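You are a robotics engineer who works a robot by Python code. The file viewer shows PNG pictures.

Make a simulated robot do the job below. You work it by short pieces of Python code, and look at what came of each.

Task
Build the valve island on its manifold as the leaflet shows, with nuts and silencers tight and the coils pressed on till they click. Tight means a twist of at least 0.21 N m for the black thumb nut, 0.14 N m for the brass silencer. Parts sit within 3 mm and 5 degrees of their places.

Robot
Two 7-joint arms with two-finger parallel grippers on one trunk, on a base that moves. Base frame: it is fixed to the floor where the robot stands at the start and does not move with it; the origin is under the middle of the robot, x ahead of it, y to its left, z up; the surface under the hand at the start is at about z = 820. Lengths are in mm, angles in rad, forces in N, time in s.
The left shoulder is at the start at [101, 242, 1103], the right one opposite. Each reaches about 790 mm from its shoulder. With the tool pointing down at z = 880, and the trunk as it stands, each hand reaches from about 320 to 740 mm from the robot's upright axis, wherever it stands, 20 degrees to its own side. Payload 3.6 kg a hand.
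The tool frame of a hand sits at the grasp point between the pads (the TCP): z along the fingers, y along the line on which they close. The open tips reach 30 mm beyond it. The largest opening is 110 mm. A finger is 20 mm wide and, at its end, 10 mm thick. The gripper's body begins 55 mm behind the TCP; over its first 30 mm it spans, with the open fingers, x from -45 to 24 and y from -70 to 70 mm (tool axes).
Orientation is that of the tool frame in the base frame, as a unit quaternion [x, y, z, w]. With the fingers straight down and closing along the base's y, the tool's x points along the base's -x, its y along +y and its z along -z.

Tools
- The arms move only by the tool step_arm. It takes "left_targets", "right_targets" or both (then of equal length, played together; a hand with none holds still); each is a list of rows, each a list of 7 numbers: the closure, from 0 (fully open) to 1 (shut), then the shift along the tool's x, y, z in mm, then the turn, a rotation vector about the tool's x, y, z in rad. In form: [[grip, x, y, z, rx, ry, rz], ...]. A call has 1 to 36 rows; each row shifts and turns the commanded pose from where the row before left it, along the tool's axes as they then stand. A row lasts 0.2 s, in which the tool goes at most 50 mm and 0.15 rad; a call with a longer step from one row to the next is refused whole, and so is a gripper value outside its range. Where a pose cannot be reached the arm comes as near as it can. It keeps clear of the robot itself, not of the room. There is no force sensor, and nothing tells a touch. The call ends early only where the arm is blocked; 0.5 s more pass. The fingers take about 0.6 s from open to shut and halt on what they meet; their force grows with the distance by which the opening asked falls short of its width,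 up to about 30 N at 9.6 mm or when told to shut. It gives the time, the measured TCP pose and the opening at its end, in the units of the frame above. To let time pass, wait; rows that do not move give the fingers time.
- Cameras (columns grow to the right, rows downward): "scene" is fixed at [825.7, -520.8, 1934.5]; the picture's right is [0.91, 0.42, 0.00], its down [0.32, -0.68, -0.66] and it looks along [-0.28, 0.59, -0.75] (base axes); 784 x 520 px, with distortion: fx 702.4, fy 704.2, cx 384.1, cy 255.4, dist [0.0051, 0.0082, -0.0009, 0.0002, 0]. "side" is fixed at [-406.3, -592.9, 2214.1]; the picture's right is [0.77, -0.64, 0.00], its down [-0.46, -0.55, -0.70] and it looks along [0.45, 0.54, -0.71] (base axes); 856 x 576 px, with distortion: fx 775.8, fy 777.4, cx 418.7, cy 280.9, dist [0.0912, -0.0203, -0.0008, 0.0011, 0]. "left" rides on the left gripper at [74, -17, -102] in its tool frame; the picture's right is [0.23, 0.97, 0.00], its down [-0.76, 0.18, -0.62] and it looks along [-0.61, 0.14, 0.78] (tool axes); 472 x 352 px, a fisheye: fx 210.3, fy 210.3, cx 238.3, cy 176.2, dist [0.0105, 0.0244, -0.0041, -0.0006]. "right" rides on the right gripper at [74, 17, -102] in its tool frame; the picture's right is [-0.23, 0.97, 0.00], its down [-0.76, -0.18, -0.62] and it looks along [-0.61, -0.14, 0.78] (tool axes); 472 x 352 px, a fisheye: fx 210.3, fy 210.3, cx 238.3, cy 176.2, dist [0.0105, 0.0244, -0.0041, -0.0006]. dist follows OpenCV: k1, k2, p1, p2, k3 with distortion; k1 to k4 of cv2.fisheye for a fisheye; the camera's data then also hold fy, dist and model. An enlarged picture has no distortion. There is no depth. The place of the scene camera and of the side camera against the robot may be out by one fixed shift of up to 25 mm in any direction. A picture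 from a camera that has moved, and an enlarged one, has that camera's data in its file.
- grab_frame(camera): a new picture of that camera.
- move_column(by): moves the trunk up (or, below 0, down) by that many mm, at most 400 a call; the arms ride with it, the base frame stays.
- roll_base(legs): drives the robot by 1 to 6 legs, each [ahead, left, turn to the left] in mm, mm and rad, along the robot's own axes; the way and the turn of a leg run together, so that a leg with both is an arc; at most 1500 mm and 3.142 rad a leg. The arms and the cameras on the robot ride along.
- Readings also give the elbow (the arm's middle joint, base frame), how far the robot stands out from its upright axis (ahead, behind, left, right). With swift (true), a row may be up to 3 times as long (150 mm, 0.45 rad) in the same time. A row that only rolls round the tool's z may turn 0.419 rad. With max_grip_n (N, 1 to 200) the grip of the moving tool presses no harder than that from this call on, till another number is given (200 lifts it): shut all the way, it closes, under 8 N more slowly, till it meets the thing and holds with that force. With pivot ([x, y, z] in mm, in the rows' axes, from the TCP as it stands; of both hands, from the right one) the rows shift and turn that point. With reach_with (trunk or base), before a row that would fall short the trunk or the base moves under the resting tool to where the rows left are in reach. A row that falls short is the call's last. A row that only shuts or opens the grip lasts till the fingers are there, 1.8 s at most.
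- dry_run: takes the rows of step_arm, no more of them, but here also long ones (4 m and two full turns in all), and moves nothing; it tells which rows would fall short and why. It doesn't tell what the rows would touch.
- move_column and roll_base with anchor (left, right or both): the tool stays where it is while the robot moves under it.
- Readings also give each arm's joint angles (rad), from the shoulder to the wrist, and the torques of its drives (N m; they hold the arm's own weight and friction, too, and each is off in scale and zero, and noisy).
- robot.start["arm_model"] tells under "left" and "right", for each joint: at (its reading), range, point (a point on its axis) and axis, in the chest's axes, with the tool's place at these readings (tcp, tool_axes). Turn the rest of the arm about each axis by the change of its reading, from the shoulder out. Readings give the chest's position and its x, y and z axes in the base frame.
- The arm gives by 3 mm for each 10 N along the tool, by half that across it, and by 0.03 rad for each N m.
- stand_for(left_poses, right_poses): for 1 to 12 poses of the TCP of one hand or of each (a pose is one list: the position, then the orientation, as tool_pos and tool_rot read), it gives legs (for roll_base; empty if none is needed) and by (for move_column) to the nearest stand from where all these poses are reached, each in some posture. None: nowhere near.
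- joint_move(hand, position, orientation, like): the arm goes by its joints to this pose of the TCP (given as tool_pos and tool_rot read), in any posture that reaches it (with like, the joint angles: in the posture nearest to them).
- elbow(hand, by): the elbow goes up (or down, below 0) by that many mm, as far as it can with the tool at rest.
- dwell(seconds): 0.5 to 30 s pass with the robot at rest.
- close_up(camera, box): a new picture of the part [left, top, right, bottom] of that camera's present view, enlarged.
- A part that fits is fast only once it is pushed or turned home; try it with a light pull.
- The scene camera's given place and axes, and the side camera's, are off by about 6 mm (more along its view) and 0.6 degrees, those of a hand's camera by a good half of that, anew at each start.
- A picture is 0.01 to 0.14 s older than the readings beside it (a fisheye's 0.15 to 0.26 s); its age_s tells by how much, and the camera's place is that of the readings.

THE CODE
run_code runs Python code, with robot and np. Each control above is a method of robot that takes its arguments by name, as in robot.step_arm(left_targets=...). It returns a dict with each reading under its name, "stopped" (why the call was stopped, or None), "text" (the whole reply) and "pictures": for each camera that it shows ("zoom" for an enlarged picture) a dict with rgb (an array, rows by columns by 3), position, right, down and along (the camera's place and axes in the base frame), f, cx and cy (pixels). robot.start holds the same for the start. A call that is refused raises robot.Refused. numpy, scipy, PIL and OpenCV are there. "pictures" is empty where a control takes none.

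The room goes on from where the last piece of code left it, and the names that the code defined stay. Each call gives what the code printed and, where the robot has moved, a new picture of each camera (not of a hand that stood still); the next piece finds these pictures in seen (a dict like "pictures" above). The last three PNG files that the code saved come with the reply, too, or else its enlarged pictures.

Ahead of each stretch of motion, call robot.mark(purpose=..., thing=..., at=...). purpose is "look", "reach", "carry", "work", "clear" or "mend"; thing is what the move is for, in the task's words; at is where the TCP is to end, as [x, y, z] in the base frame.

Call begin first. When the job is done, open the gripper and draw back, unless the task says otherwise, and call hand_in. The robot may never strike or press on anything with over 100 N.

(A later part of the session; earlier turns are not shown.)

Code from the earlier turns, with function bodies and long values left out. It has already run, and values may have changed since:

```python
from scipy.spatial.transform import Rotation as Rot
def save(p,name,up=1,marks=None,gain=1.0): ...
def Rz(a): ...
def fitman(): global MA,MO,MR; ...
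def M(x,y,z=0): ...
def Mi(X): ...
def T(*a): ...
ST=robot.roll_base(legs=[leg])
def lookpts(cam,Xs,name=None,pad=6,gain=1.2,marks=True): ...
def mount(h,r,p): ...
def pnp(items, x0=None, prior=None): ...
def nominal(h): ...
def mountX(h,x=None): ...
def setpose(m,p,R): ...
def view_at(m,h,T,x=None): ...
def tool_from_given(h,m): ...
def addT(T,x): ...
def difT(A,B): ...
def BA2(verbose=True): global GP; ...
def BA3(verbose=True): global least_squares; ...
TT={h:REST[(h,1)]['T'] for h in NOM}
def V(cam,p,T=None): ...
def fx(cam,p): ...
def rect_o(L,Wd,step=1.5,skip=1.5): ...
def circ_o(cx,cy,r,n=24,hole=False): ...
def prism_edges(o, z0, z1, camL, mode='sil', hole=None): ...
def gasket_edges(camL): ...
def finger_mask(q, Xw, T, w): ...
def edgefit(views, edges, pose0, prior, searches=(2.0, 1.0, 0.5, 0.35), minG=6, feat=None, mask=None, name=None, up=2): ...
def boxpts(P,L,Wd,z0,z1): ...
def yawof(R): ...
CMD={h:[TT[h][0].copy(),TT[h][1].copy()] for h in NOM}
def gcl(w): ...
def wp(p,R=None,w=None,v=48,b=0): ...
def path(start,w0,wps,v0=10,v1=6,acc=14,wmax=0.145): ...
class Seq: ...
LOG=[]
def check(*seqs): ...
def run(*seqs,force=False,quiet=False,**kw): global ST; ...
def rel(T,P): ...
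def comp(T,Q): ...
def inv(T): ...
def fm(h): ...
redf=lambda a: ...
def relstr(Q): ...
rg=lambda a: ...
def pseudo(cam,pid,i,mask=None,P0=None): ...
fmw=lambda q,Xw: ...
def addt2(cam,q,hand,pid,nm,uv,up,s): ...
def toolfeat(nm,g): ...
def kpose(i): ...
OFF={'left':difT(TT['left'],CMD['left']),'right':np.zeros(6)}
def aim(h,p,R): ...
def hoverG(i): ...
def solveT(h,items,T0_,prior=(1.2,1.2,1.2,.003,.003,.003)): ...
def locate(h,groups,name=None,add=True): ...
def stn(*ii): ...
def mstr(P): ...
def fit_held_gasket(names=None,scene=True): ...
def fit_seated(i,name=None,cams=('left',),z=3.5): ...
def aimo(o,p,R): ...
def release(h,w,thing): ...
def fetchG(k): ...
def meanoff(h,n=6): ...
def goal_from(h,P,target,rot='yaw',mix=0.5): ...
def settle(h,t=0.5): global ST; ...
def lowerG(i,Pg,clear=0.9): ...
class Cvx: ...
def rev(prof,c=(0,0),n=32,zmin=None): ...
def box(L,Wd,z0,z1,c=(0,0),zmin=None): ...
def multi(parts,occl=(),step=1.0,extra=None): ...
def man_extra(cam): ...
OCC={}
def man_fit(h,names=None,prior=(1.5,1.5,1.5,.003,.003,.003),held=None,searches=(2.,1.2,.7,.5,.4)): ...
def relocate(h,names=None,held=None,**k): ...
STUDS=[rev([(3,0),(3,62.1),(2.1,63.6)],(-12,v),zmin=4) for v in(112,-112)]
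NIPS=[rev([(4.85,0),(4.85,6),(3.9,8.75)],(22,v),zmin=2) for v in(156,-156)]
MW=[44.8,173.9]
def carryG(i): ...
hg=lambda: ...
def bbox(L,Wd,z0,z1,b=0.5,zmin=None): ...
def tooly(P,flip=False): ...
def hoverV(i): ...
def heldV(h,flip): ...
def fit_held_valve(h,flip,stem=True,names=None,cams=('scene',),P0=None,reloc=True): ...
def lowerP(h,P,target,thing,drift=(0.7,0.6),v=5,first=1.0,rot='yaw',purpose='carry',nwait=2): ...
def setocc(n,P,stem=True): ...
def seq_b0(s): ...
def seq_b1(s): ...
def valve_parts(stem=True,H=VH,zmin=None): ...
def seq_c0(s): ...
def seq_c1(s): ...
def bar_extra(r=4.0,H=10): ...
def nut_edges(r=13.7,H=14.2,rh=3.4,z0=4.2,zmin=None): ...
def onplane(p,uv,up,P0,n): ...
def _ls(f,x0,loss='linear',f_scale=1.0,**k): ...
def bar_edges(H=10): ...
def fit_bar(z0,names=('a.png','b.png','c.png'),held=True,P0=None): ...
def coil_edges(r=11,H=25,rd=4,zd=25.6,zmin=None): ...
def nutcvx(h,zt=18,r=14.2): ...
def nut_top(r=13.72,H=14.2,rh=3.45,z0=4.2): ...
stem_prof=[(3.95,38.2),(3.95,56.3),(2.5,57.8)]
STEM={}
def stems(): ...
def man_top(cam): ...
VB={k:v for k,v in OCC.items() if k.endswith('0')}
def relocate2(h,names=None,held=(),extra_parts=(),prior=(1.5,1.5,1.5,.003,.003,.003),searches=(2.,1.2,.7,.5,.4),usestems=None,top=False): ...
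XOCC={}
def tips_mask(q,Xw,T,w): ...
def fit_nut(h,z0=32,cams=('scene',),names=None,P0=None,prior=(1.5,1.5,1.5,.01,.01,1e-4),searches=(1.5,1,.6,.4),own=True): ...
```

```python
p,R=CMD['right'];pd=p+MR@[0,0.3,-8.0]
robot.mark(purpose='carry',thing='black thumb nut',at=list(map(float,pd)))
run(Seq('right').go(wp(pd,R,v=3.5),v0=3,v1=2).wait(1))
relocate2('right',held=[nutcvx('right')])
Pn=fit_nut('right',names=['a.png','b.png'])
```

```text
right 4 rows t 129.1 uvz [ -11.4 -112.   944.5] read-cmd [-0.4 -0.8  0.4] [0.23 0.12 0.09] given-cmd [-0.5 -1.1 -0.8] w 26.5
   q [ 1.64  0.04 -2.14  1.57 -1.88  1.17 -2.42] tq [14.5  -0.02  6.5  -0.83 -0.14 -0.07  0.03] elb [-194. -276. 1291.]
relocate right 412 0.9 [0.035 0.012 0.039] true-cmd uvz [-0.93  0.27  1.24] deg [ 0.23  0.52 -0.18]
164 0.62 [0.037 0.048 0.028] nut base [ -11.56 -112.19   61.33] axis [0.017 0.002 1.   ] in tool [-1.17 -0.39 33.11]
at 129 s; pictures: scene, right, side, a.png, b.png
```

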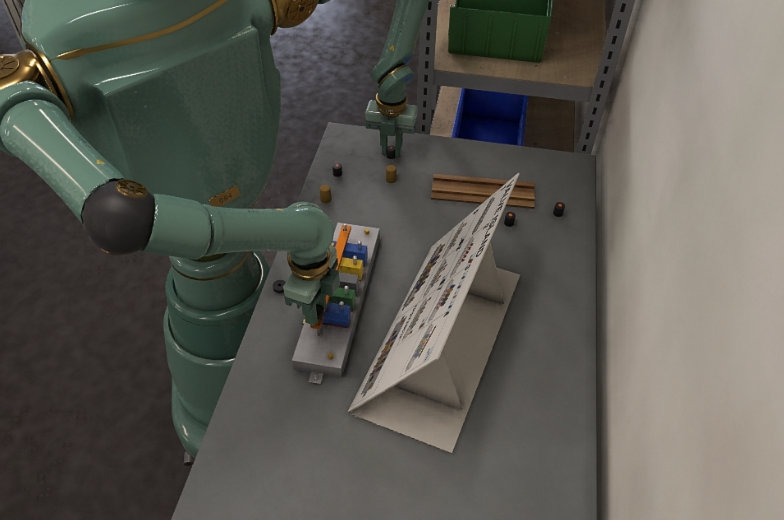

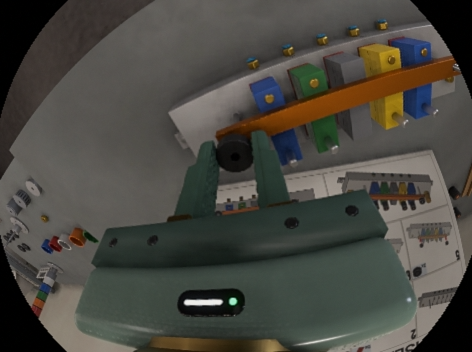

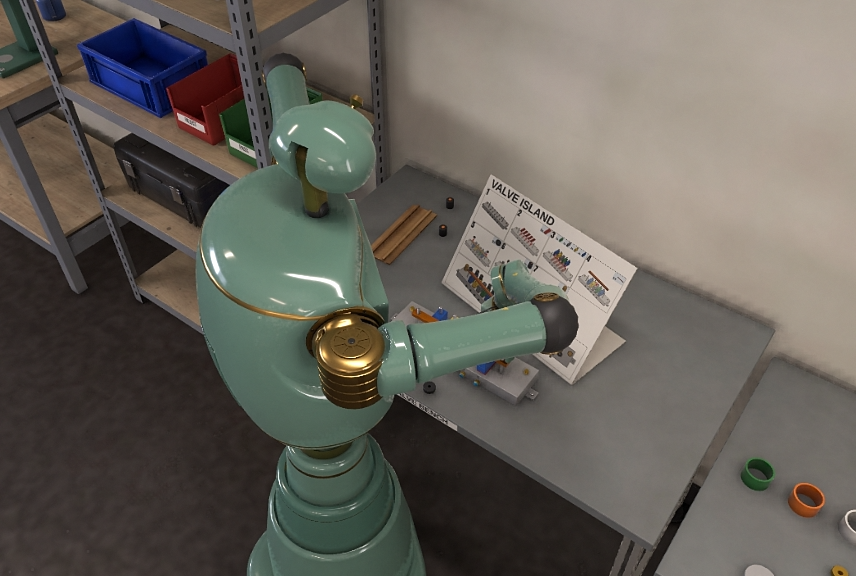

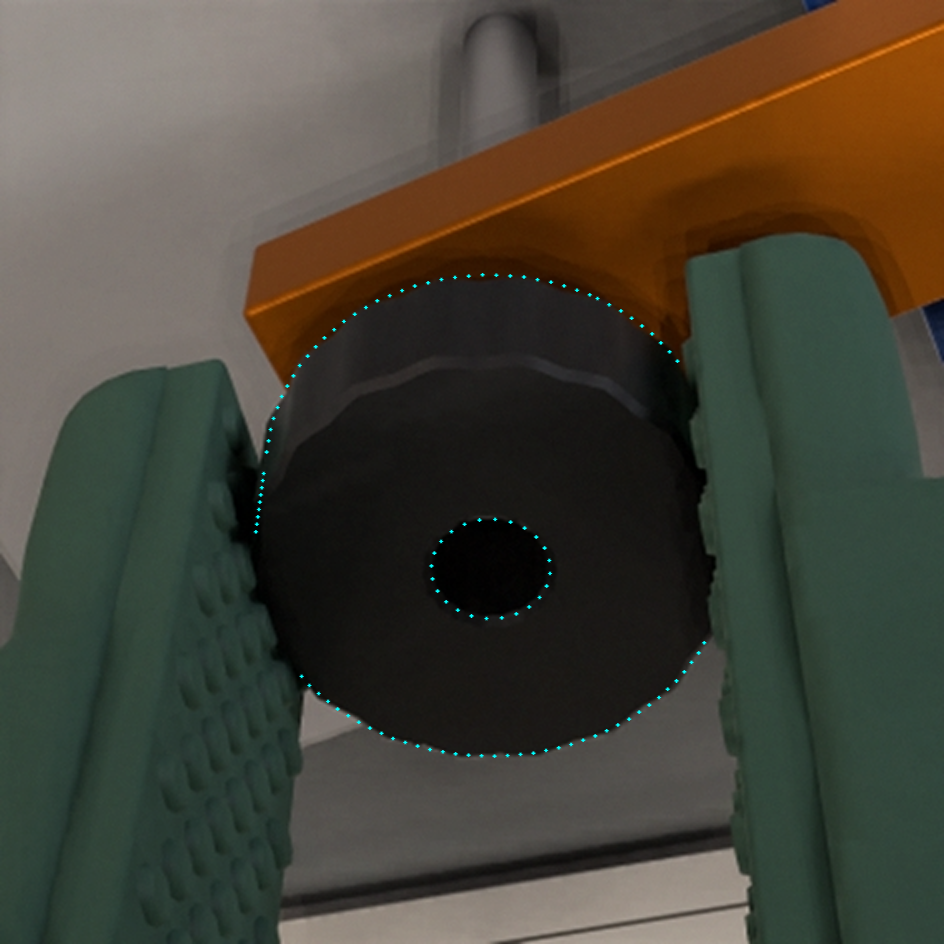

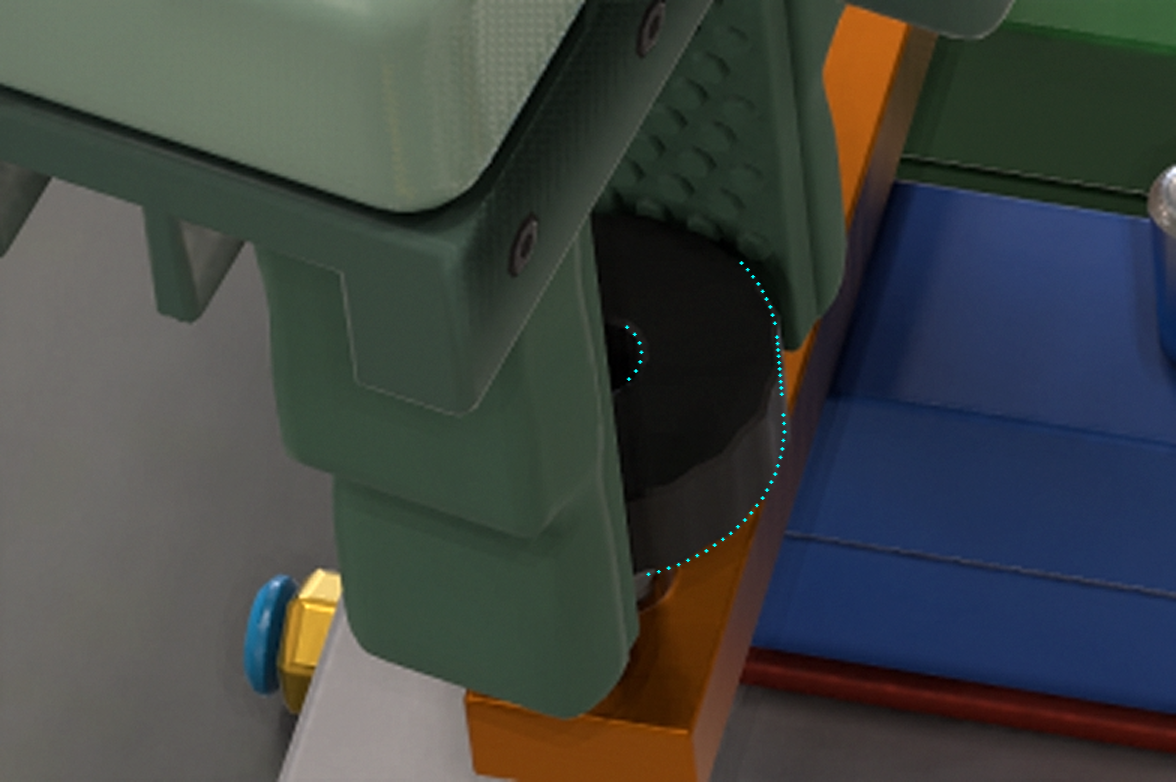

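```python
AM=robot.start['arm_model'];print(AM['right'].keys() if isinstance(AM['right'],dict) else AM['right']);print(AM['right'])
print([k for k in ST.keys()])
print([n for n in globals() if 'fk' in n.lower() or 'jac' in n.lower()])
```

```text
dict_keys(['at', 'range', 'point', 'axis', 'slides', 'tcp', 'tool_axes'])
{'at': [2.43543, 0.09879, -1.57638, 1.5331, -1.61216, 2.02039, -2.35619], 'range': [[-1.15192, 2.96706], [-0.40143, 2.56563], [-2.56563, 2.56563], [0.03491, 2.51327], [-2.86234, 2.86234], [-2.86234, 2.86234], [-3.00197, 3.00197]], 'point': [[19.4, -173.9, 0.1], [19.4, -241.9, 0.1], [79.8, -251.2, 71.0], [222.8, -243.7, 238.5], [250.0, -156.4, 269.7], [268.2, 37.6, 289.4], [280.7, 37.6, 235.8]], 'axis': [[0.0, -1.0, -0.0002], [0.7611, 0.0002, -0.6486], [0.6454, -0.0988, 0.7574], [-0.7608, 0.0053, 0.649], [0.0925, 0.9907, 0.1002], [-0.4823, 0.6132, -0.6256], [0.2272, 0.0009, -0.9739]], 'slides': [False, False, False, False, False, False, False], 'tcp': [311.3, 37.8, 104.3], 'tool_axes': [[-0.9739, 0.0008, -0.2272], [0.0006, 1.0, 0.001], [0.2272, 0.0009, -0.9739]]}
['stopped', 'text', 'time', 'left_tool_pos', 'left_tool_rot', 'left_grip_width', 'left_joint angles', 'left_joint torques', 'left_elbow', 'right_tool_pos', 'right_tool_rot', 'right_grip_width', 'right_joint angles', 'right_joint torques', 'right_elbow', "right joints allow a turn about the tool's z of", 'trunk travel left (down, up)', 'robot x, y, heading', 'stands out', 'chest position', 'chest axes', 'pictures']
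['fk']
at 129 s; pictures: none, as the robot has not moved
```

```python
print(ST["right joints allow a turn about the tool's z of"],ST['chest position'],ST['chest axes'])
def chain(h,q):
    m=AM[h];Rc=np.eye(3);tc=np.zeros(3);P=[];A=[];Fr=[]
    for i in range(7):
        pt=np.array(m['point'][i]);ax=np.array(m['axis'][i]);ax=ax/np.linalg.norm(ax)
        P.append(Rc@pt+tc);A.append(Rc@ax)
        r=Rot.from_rotvec(ax*(q[i]-m['at'][i])).as_matrix()
        tc=Rc@(pt-r@pt)+tc;Rc=Rc@r;Fr.append((Rc.copy(),tc.copy()))
    return np.array(P),np.array(A),Fr,Rc@np.array(m['tcp'])+tc,Rc@np.array(m['tool_axes']).T
def gvec(h,q):  # gravity direction in chest axes from the tool pose
    return None
def regress(h,q,Rtool):
    P,A,Fr,tcp,Rt=chain(h,q);Rch=Rtool@Rt.T;g=Rch.T@[0,0,9.81]
    Y=np.zeros((7,28))
    for k in range(7):
        Rk,tk=Fr[k];o=Rk@np.array(AM[h]['point'][k])+tk
        for i in range(k+1):
            Y[i,4*k]=A[i]@np.cross((o-P[i])/1000,g)
            for j in range(3): Y[i,4*k+1+j]=A[i]@np.cross(Rk[:,j],g)
    J=np.c_[np.cross(A,(tcp-P)/1000)@Rch.T,A@Rch.T]  # tau = J @ [F,Mom] (base axes)
    return Y,J
GM={}
for h in('left','right'):
    L_=[l for l in LOG if l['h']==h];Ys=[regress(h,l['q'],l['read'][1])[0] for l in L_];tq=np.array([l['tq'] for l in L_])
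    print(h,len(L_))
    # per-joint regression (own scale and zero)
    co=[];rs=[]
    for i in range(7):
        X=np.c_[np.array([Y[i] for Y in Ys]),np.ones(len(Ys))];w=np.ones(len(X))
        for it in range(6):
            b=np.linalg.solve((X*w[:,None]).T@X+1e-3*np.eye(29),(X*w[:,None]).T@tq[:,i]);r=tq[:,i]-X@b;w=1/(1+(r/max(.05,1.5*np.median(np.abs(r))))**2)
        co.append(b);rs.append(r)
    GM[h]=np.array(co);rs=np.array(rs).T;print(np.median(np.abs(rs),0).round(2));print(rs[-14:].round(2))
```

```text
[5.934, -0.524] [56.8, 262.8, 1304.0] [[0.9078, -0.4147, -0.0628], [0.4155, 0.9096, -0.0002], [0.0572, -0.0259, 0.998]]
left 45
[0.1  0.12 0.1  0.13 0.04 0.04 0.02]
[[ 0.24 -0.11  0.65  0.02 -0.05  0.04 -0.01]
 [-0.1   0.07 -0.52 -0.61  0.04 -0.02  0.06]
 [-0.02  0.22  0.06  0.01 -0.04  0.02 -0.02]
 [-0.01  0.06 -0.02 -0.02  0.01 -0.01  0.01]
 [-0.06 -0.19  0.15  0.01  0.02 -0.05  0.04]
 [-0.84  0.49 -0.92 -1.33  0.13 -0.11 -0.01]
 [ 0.16  0.13 -0.12  0.03 -0.01 -0.01  0.02]
 [-0.02 -0.13 -0.01 -0.04 -0.05 -0.01  0.02]
 [ 0.    0.25  0.07 -0.08  0.   -0.01  0.04]
 [ 0.1  -0.92  0.13 -0.04 -0.03  0.01 -0.01]
 [ 0.15 -0.1   0.01  0.57  0.01  0.02  0.01]
 [-0.2  -1.24 -0.79 -0.11  0.04  0.52  0.02]
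 [-0.56  0.11 -0.06 -0.54 -0.2   0.01 -0.02]
 [ 0.01 -0.06  0.12  0.03  0.01 -0.01 -0.06]]
right 9
[0.01 0.   0.   0.02 0.04 0.02 0.03]
[[ 0.   -0.   -0.    0.   -0.    0.01  0.03]
 [-0.   -0.   -0.   -0.    0.    0.01 -0.06]
 [ 0.01 -0.    0.   -0.01  0.06  0.07 -0.02]
 [-1.43  0.37 -1.61 -0.59 -0.07 -0.33 -0.02]
 [-0.01 -0.   -0.    0.06  0.   -0.02  0.04]
 [-0.    0.76 -0.    0.02 -0.05 -0.    0.03]
 [ 0.   -0.   -0.   -0.02  0.04 -0.01 -0.03]
 [-0.07  0.03 -0.05  0.04  0.06  0.02 -0.01]
 [ 0.07 -0.03  0.06 -0.05 -0.03 -0.07  0.03]]
at 129 s; pictures: none, as the robot has not moved
```

```python
def lastlog(h): return [l for l in LOG if l['h']==h][-1]
def force(h,ref,cur=None,grav=False):
    cur=lastlog(h) if cur is None else cur
    Y1,J=regress(h,cur['q'],cur['read'][1]);d=np.array(cur['tq'])-np.array(ref['tq'])
    if grav:
        Y0,_=regress(h,ref['q'],ref['read'][1]);d=d-np.array([(Y1[i]-Y0[i])@GM[h][i][:28] for i in range(7)])
    w=1/np.array([.2,.2,.15,.15,.06,.06,.04]);A=np.r_[J*w[:,None],np.diag([1e-3,1e-3,1e-3,1/.15,1/.15,1/1.])]
    x=np.linalg.lstsq(A,np.r_[-d*w,np.zeros(6)],rcond=None)[0]
    print('force on tool uvz',(x[:3]@MR).round(1),'moment',(x[3:]@MR).round(2),'dtq',d.round(2));return x
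REF=[l for l in LOG if l['h']=='right'][-2];force('right',REF)
p,R=CMD['right'];pd=p+MR@[0,0,-5.5]
robot.mark(purpose='carry',thing='black thumb nut',at=list(map(float,pd)))
run(Seq('right').go(wp(pd,R,v=3),v0=3,v1=2).wait(1));force('right',REF)
relocate2('right',held=[nutcvx('right')])
Pn=fit_nut('right',names=['a.png','b.png'])
```

```text
force on tool uvz [-0.5 -0.4  0.3] moment [0.08 0.05 0.03] dtq [ 0.08 -0.19  0.08 -0.05 -0.09 -0.09  0.04]
right 3 rows t 129.8 uvz [ -11.4 -112.   939. ] read-cmd [-1.5 -0.4 -0.5] [0.23 0.12 0.09] given-cmd [-0.9 -0.9 -0.9] w 26.5
   q [ 1.63  0.03 -2.15  1.55 -1.88  1.17 -2.42] tq [14.56  0.1   6.59 -1.05 -0.2  -0.13 -0.03] elb [-193. -273. 1285.]
force on tool uvz [-1.1 -0.1  0.4] moment [ 0.02 -0.   -0.02] dtq [ 0.14 -0.07  0.17 -0.27 -0.15 -0.15 -0.02]
relocate right 419 0.85 [0.034 0.012 0.04 ] true-cmd uvz [-0.42  0.49  0.79] deg [ 0.25  0.44 -0.11]
162 0.59 [0.041 0.046 0.031] nut base [ -11.25 -111.97   55.83] axis [0.012 0.006 1.   ] in tool [-0.92 -0.43 32.67]
at 130 s; pictures: scene, right, side, a.png, b.png
```

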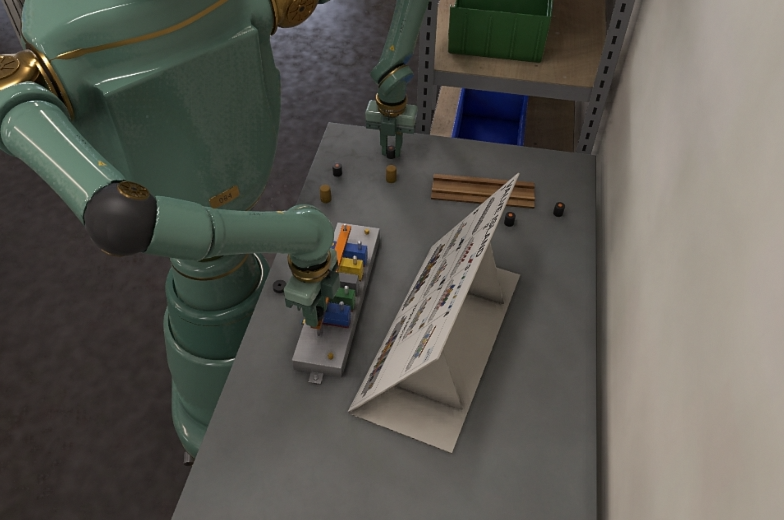

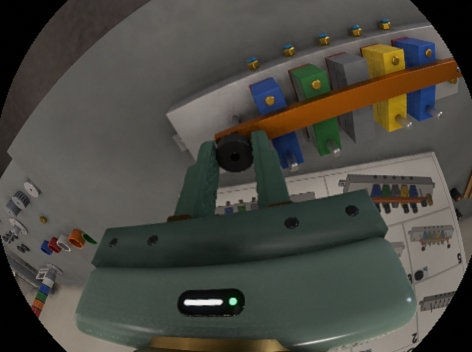

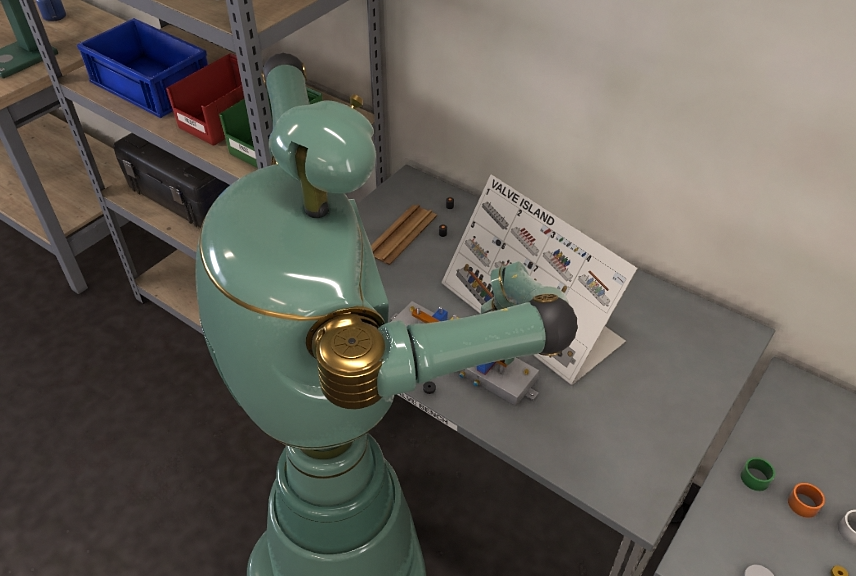

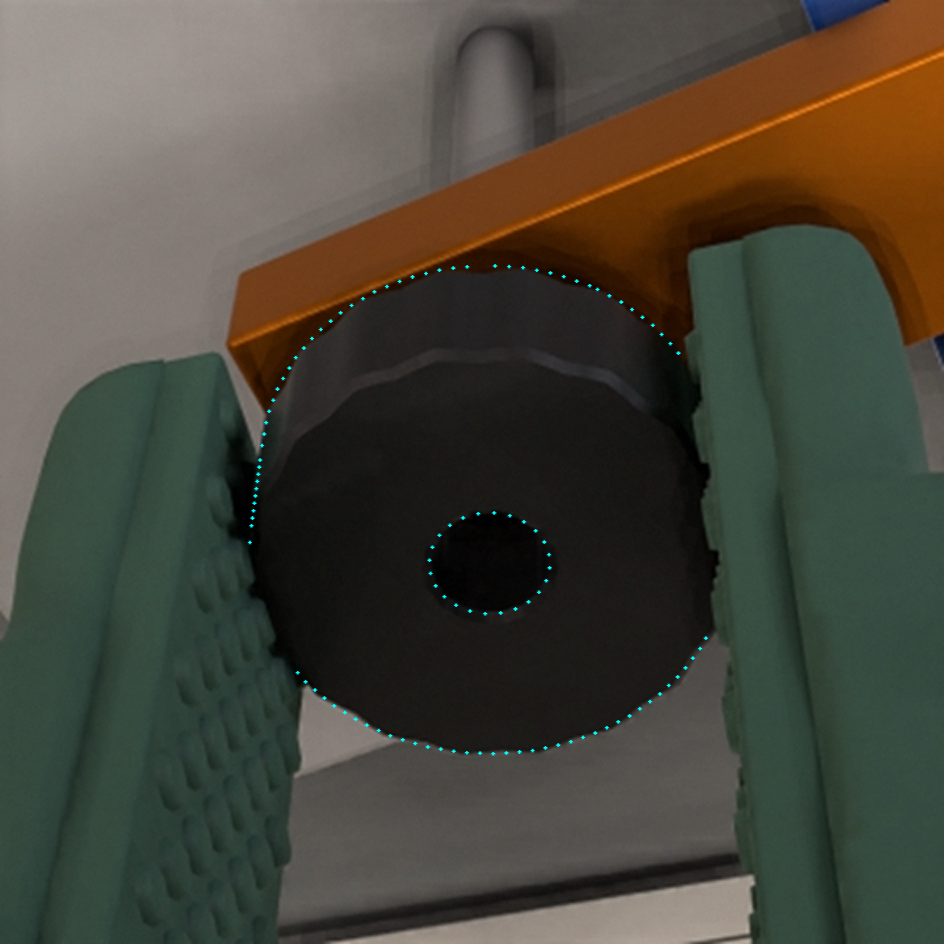

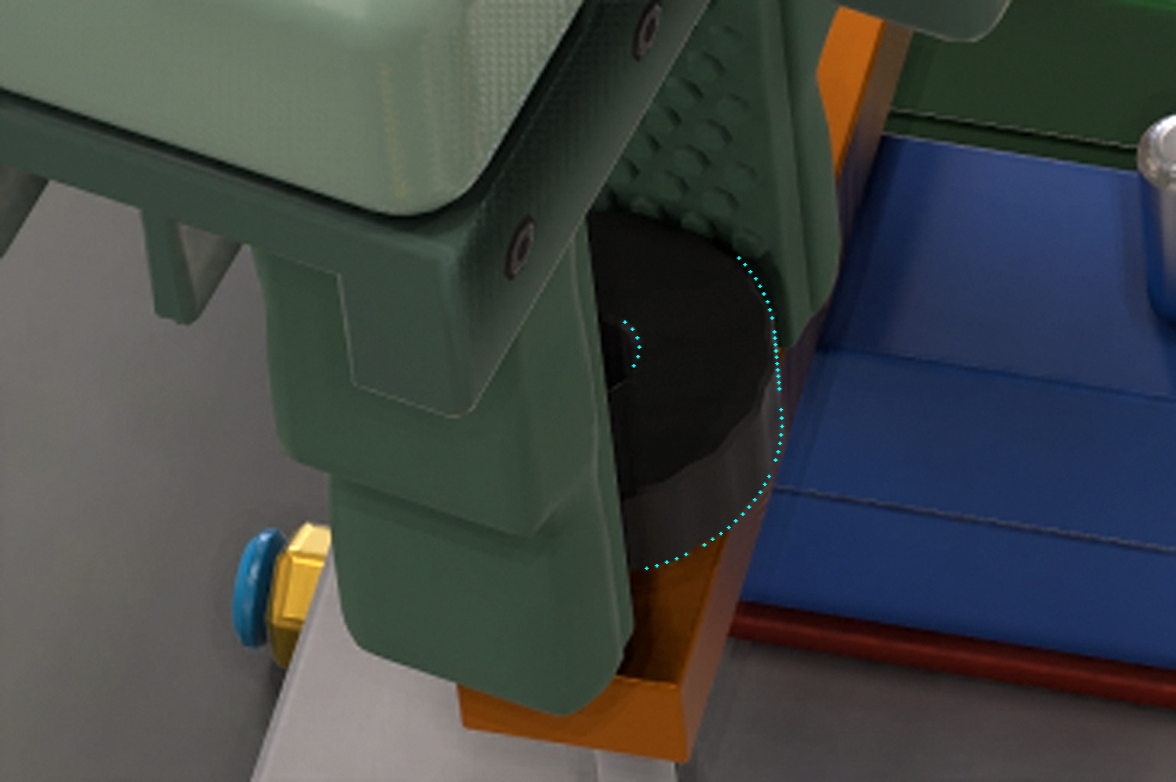

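```python
p,R=CMD['right'];pd=p+MR@[-.2,0,-6.2]
robot.mark(purpose='carry',thing='black thumb nut',at=list(map(float,pd)))
run(Seq('right').go(wp(pd,R,v=3),v0=3,v1=2).wait(1));force('right',REF)
relocate2('right',held=[nutcvx('right')])
Pn=fit_nut('right',names=['a.png','b.png'])
```

```text
right 4 rows t 130.7 uvz [ -11.6 -112.   932.8] read-cmd [-1.9  0.1  4.8] [0.23 0.01 0.09] given-cmd [-1.4 -0.   4.2] w 26.5
   q [ 1.62  0.03 -2.15  1.55 -1.88  1.16 -2.42] tq [11.42  0.01  4.08 -0.81 -0.27 -0.35  0.03] elb [-192. -277. 1285.]
force on tool uvz [-1.3 -0.4 10.2] moment [0.01 0.16 0.02] dtq [-3.   -0.16 -2.34 -0.03 -0.22 -0.37  0.04]
relocate right 416 0.92 [0.033 0.013 0.049] true-cmd uvz [-0.63  0.49  3.35] deg [ 0.1   0.28 -0.04]
157 0.62 [0.045 0.046 0.036] nut base [ -12.07 -111.81   52.64] axis [ 0.025 -0.005  1.   ] in tool [-0.38 -0.29 32.22]
at 131 s; pictures: scene, side, a.png, b.png
```

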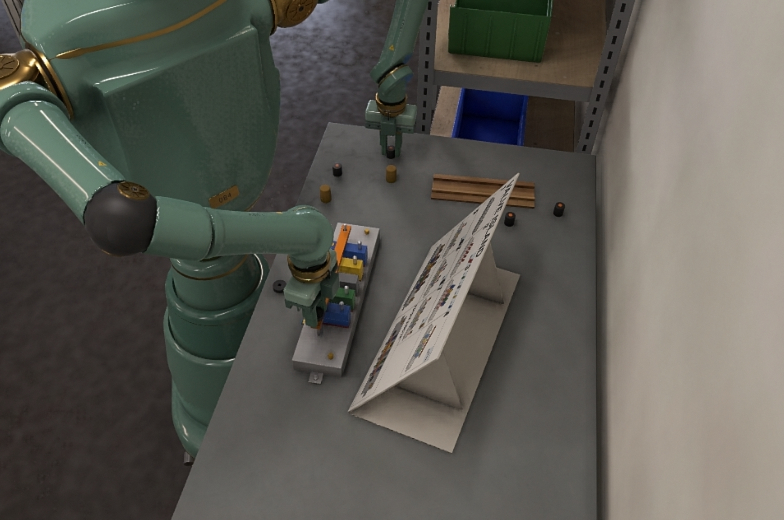

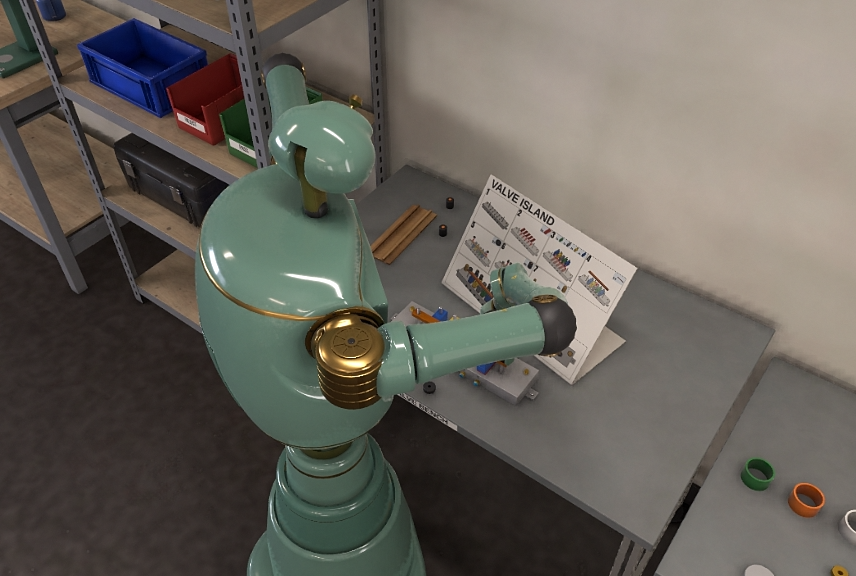

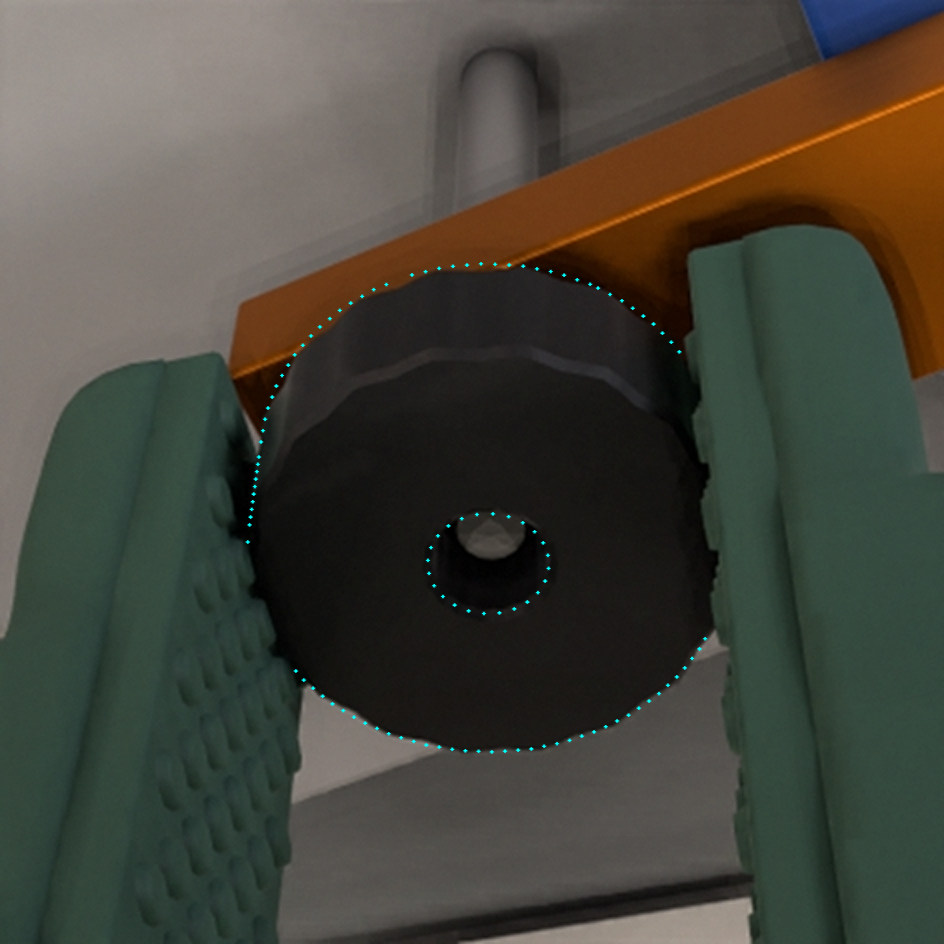

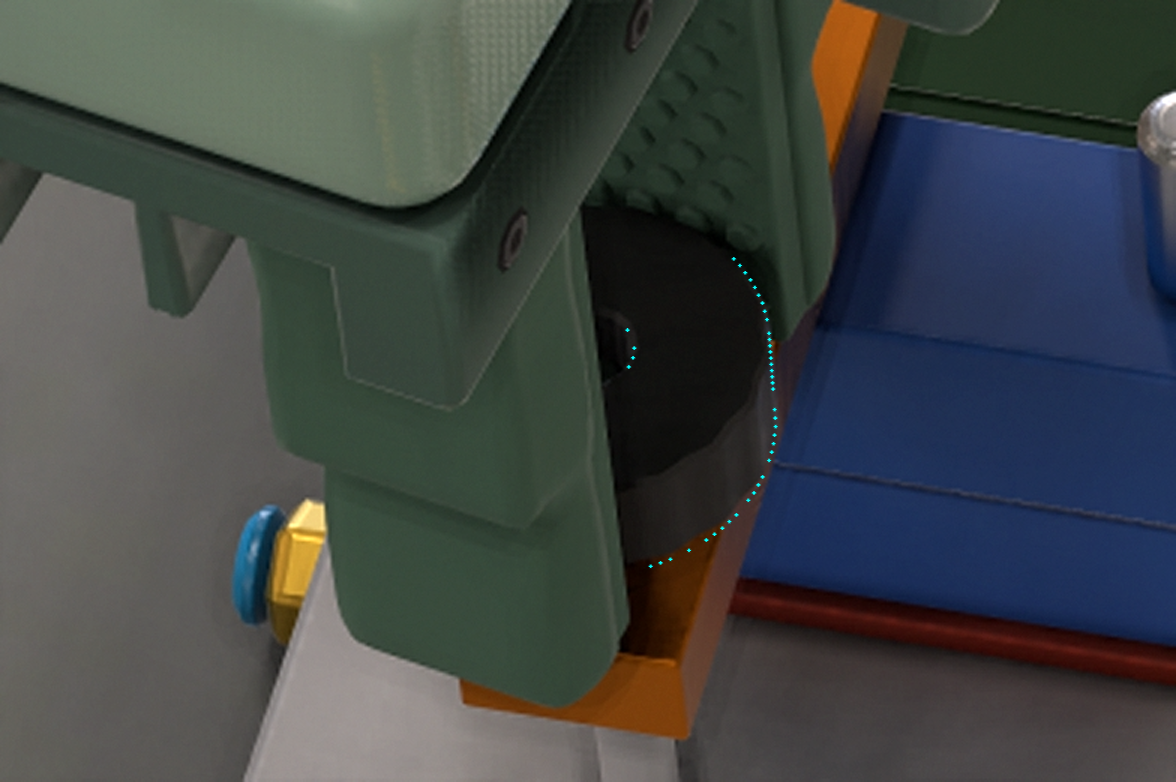

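```python
def roll(s,ang,w=None,step=.415,dz=0,ease=True):
    # append pure-roll rows (ang>0 = clockwise from above)
    n=int(np.ceil((abs(ang)+(.3 if ease else 0))/step));wt=np.ones(n)
    if ease and n>=3: wt[0]=wt[-1]=.65
    d=ang*wt/wt.sum()
    if np.abs(d).max()>.418: d=np.full(n,ang/n)
    if w is not None: s.w=w
    for a in d:
        s.R=s.R@Rz(a);s.L.append((s.w,s.p.copy(),s.R.copy()))
    return s
s=roll(Seq('right'),5.3);print(np.round(s.rows(len(s.L)),3)[[0,1,-1]],check(s))
robot.mark(purpose='work',thing='black thumb nut',at=list(map(float,CMD['right'][0])))
run(s);force('right',REF)
print(ST["right joints allow a turn about the tool's z of"])
```

```text
[[ 1.     0.     0.     0.    -0.    -0.     0.259]
 [ 1.     0.     0.     0.     0.     0.     0.398]
 [ 1.     0.     0.     0.     0.     0.     0.259]] (14, 'every row is in reach')
right 14 rows t 133.9 uvz [ -11.6 -112.   932.8] read-cmd [-1.3 -0.5  2.8] [-0.11  0.2   0.26] given-cmd [-0.8 -1.3  2.2] w 26.5
   q [ 1.17  0.17 -1.57  1.55 -2.59  1.8   2.51] tq [11.51 -2.43  5.86  1.18 -0.49 -0.81  0.05] elb [-242. -285. 1162.]
force on tool uvz [-0.7 -6.6  5. ] moment [0.62 0.82 0.03] dtq [-2.91 -2.6  -0.56  1.96 -0.44 -0.83  0.06]
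[0.698, -5.934]
at 134 s; pictures: scene, right, side
```

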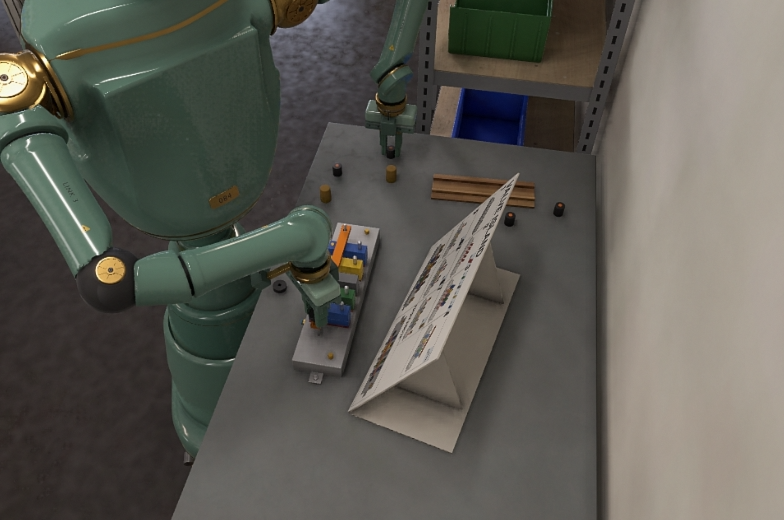

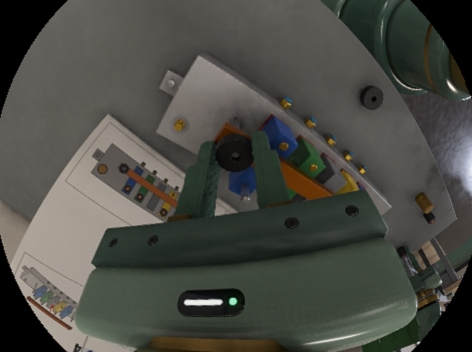

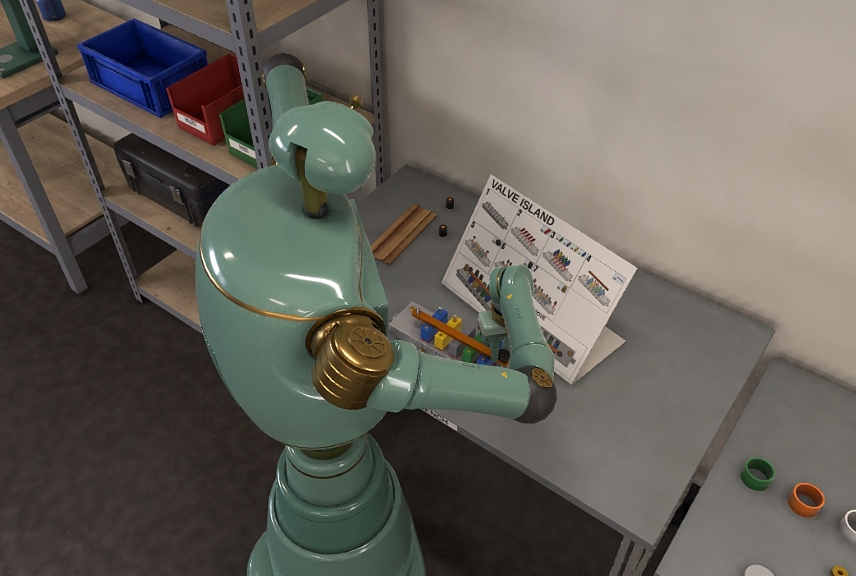

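```python
relocate2('right',held=[nutcvx('right')])
Pn=fit_nut('right',cams=('side',),names=['a.png','b.png'])
Xs=boxpts((M(-12,-112,52),MR),50,50,-14,20)
b=lookpts('scene',Xs,'c.png',pad=2,gain=2,marks=False)
```

```text
relocate right 414 0.95 [0.062 0.008 0.164] true-cmd uvz [-0.18  0.1   2.96] deg [-0.26  0.71  2.3 ]
195 0.58 [0.061 0.058 0.087] nut base [ -10.63 -111.31   50.31] axis [0.008 0.029 1.   ] in tool [-1.61 -0.65 34.14]
at 134 s; pictures: a.png, b.png, c.png
```

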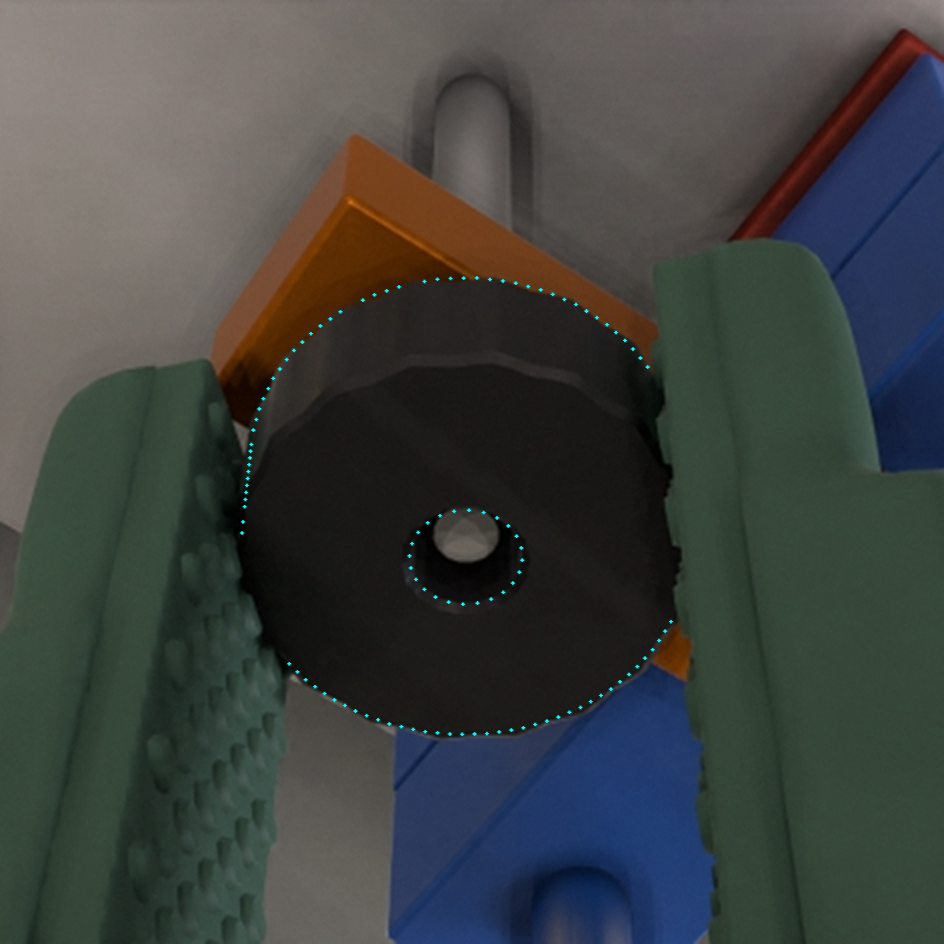

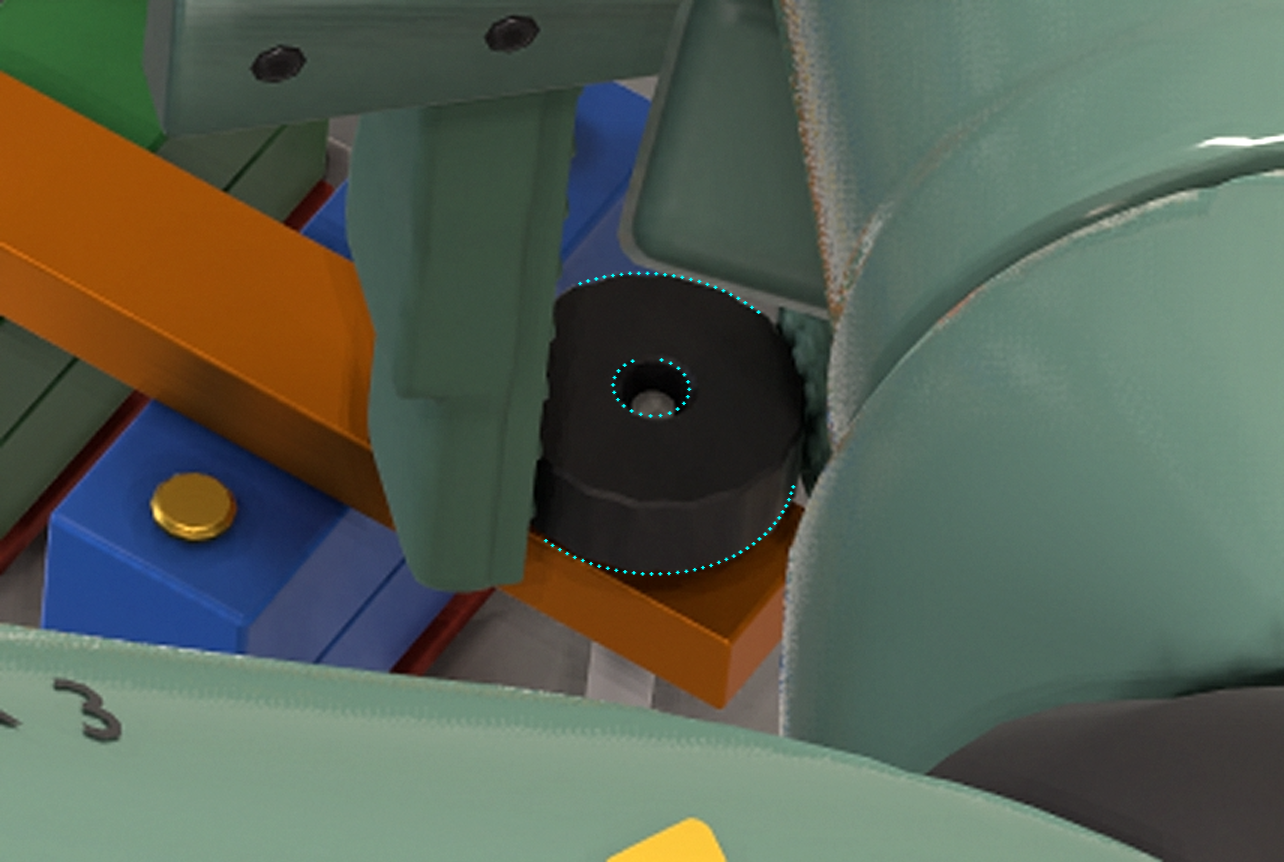

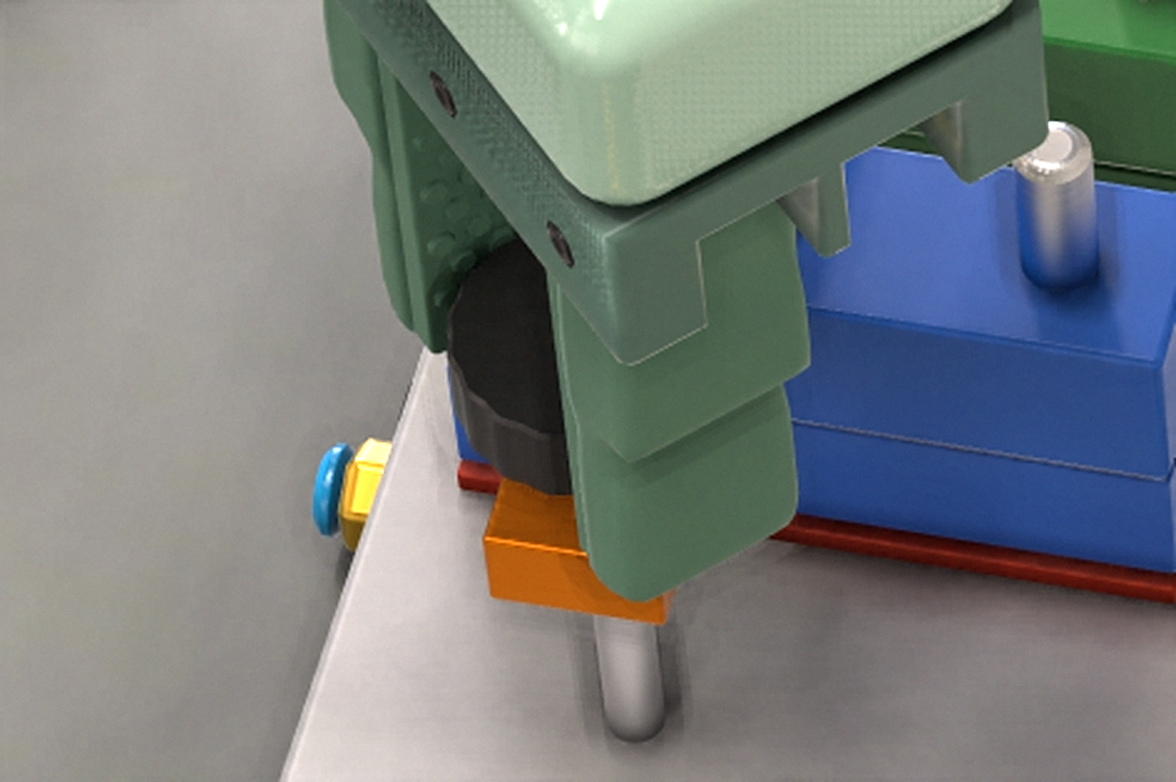

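```python
def nut_z(v,z0,h='right',cams=('side',),names=None):
    P0=(M(-12,v,z0),np.eye(3));Xs=boxpts((P0[0],MR),34,34,0,17);vs_=[lookpts(k,Xs,pad=1) for k in cams]
    msk=lambda q,Xw:tips_mask(q,Xw,TT[h],ST[h+'_grip_width']-.6)
    P,inf=edgefit(vs_,nut_top(r=13.6,z0=4.4),P0,[.03,.03,3,1e-5,1e-5,1e-5],searches=(1.5,1,.6,.4),minG=2,mask=msk,name=names,feat=lambda im:np.sqrt(im.mean(2))*14)
    print(inf['n'],inf['inl'],'nut base',Mi(P[0]).round(2));return Mi(P[0])[2]
nut_z(-112,51.5,names=['a.png']);nut_z(-112,51.5,cams=('scene',),names=['b.png'])
Xs=boxpts((M(-12,-112,65),MR),9,9,-2,2)
q=lookpts('right',Xs,pad=1);save(q,'c.png',2,gain=3.5)
```

```text
96 0.65 nut base [ -11.99 -112.01   52.11]
39 0.54 nut base [ -11.99 -111.99   52.43]
at 134 s; pictures: a.png, b.png, c.png
```

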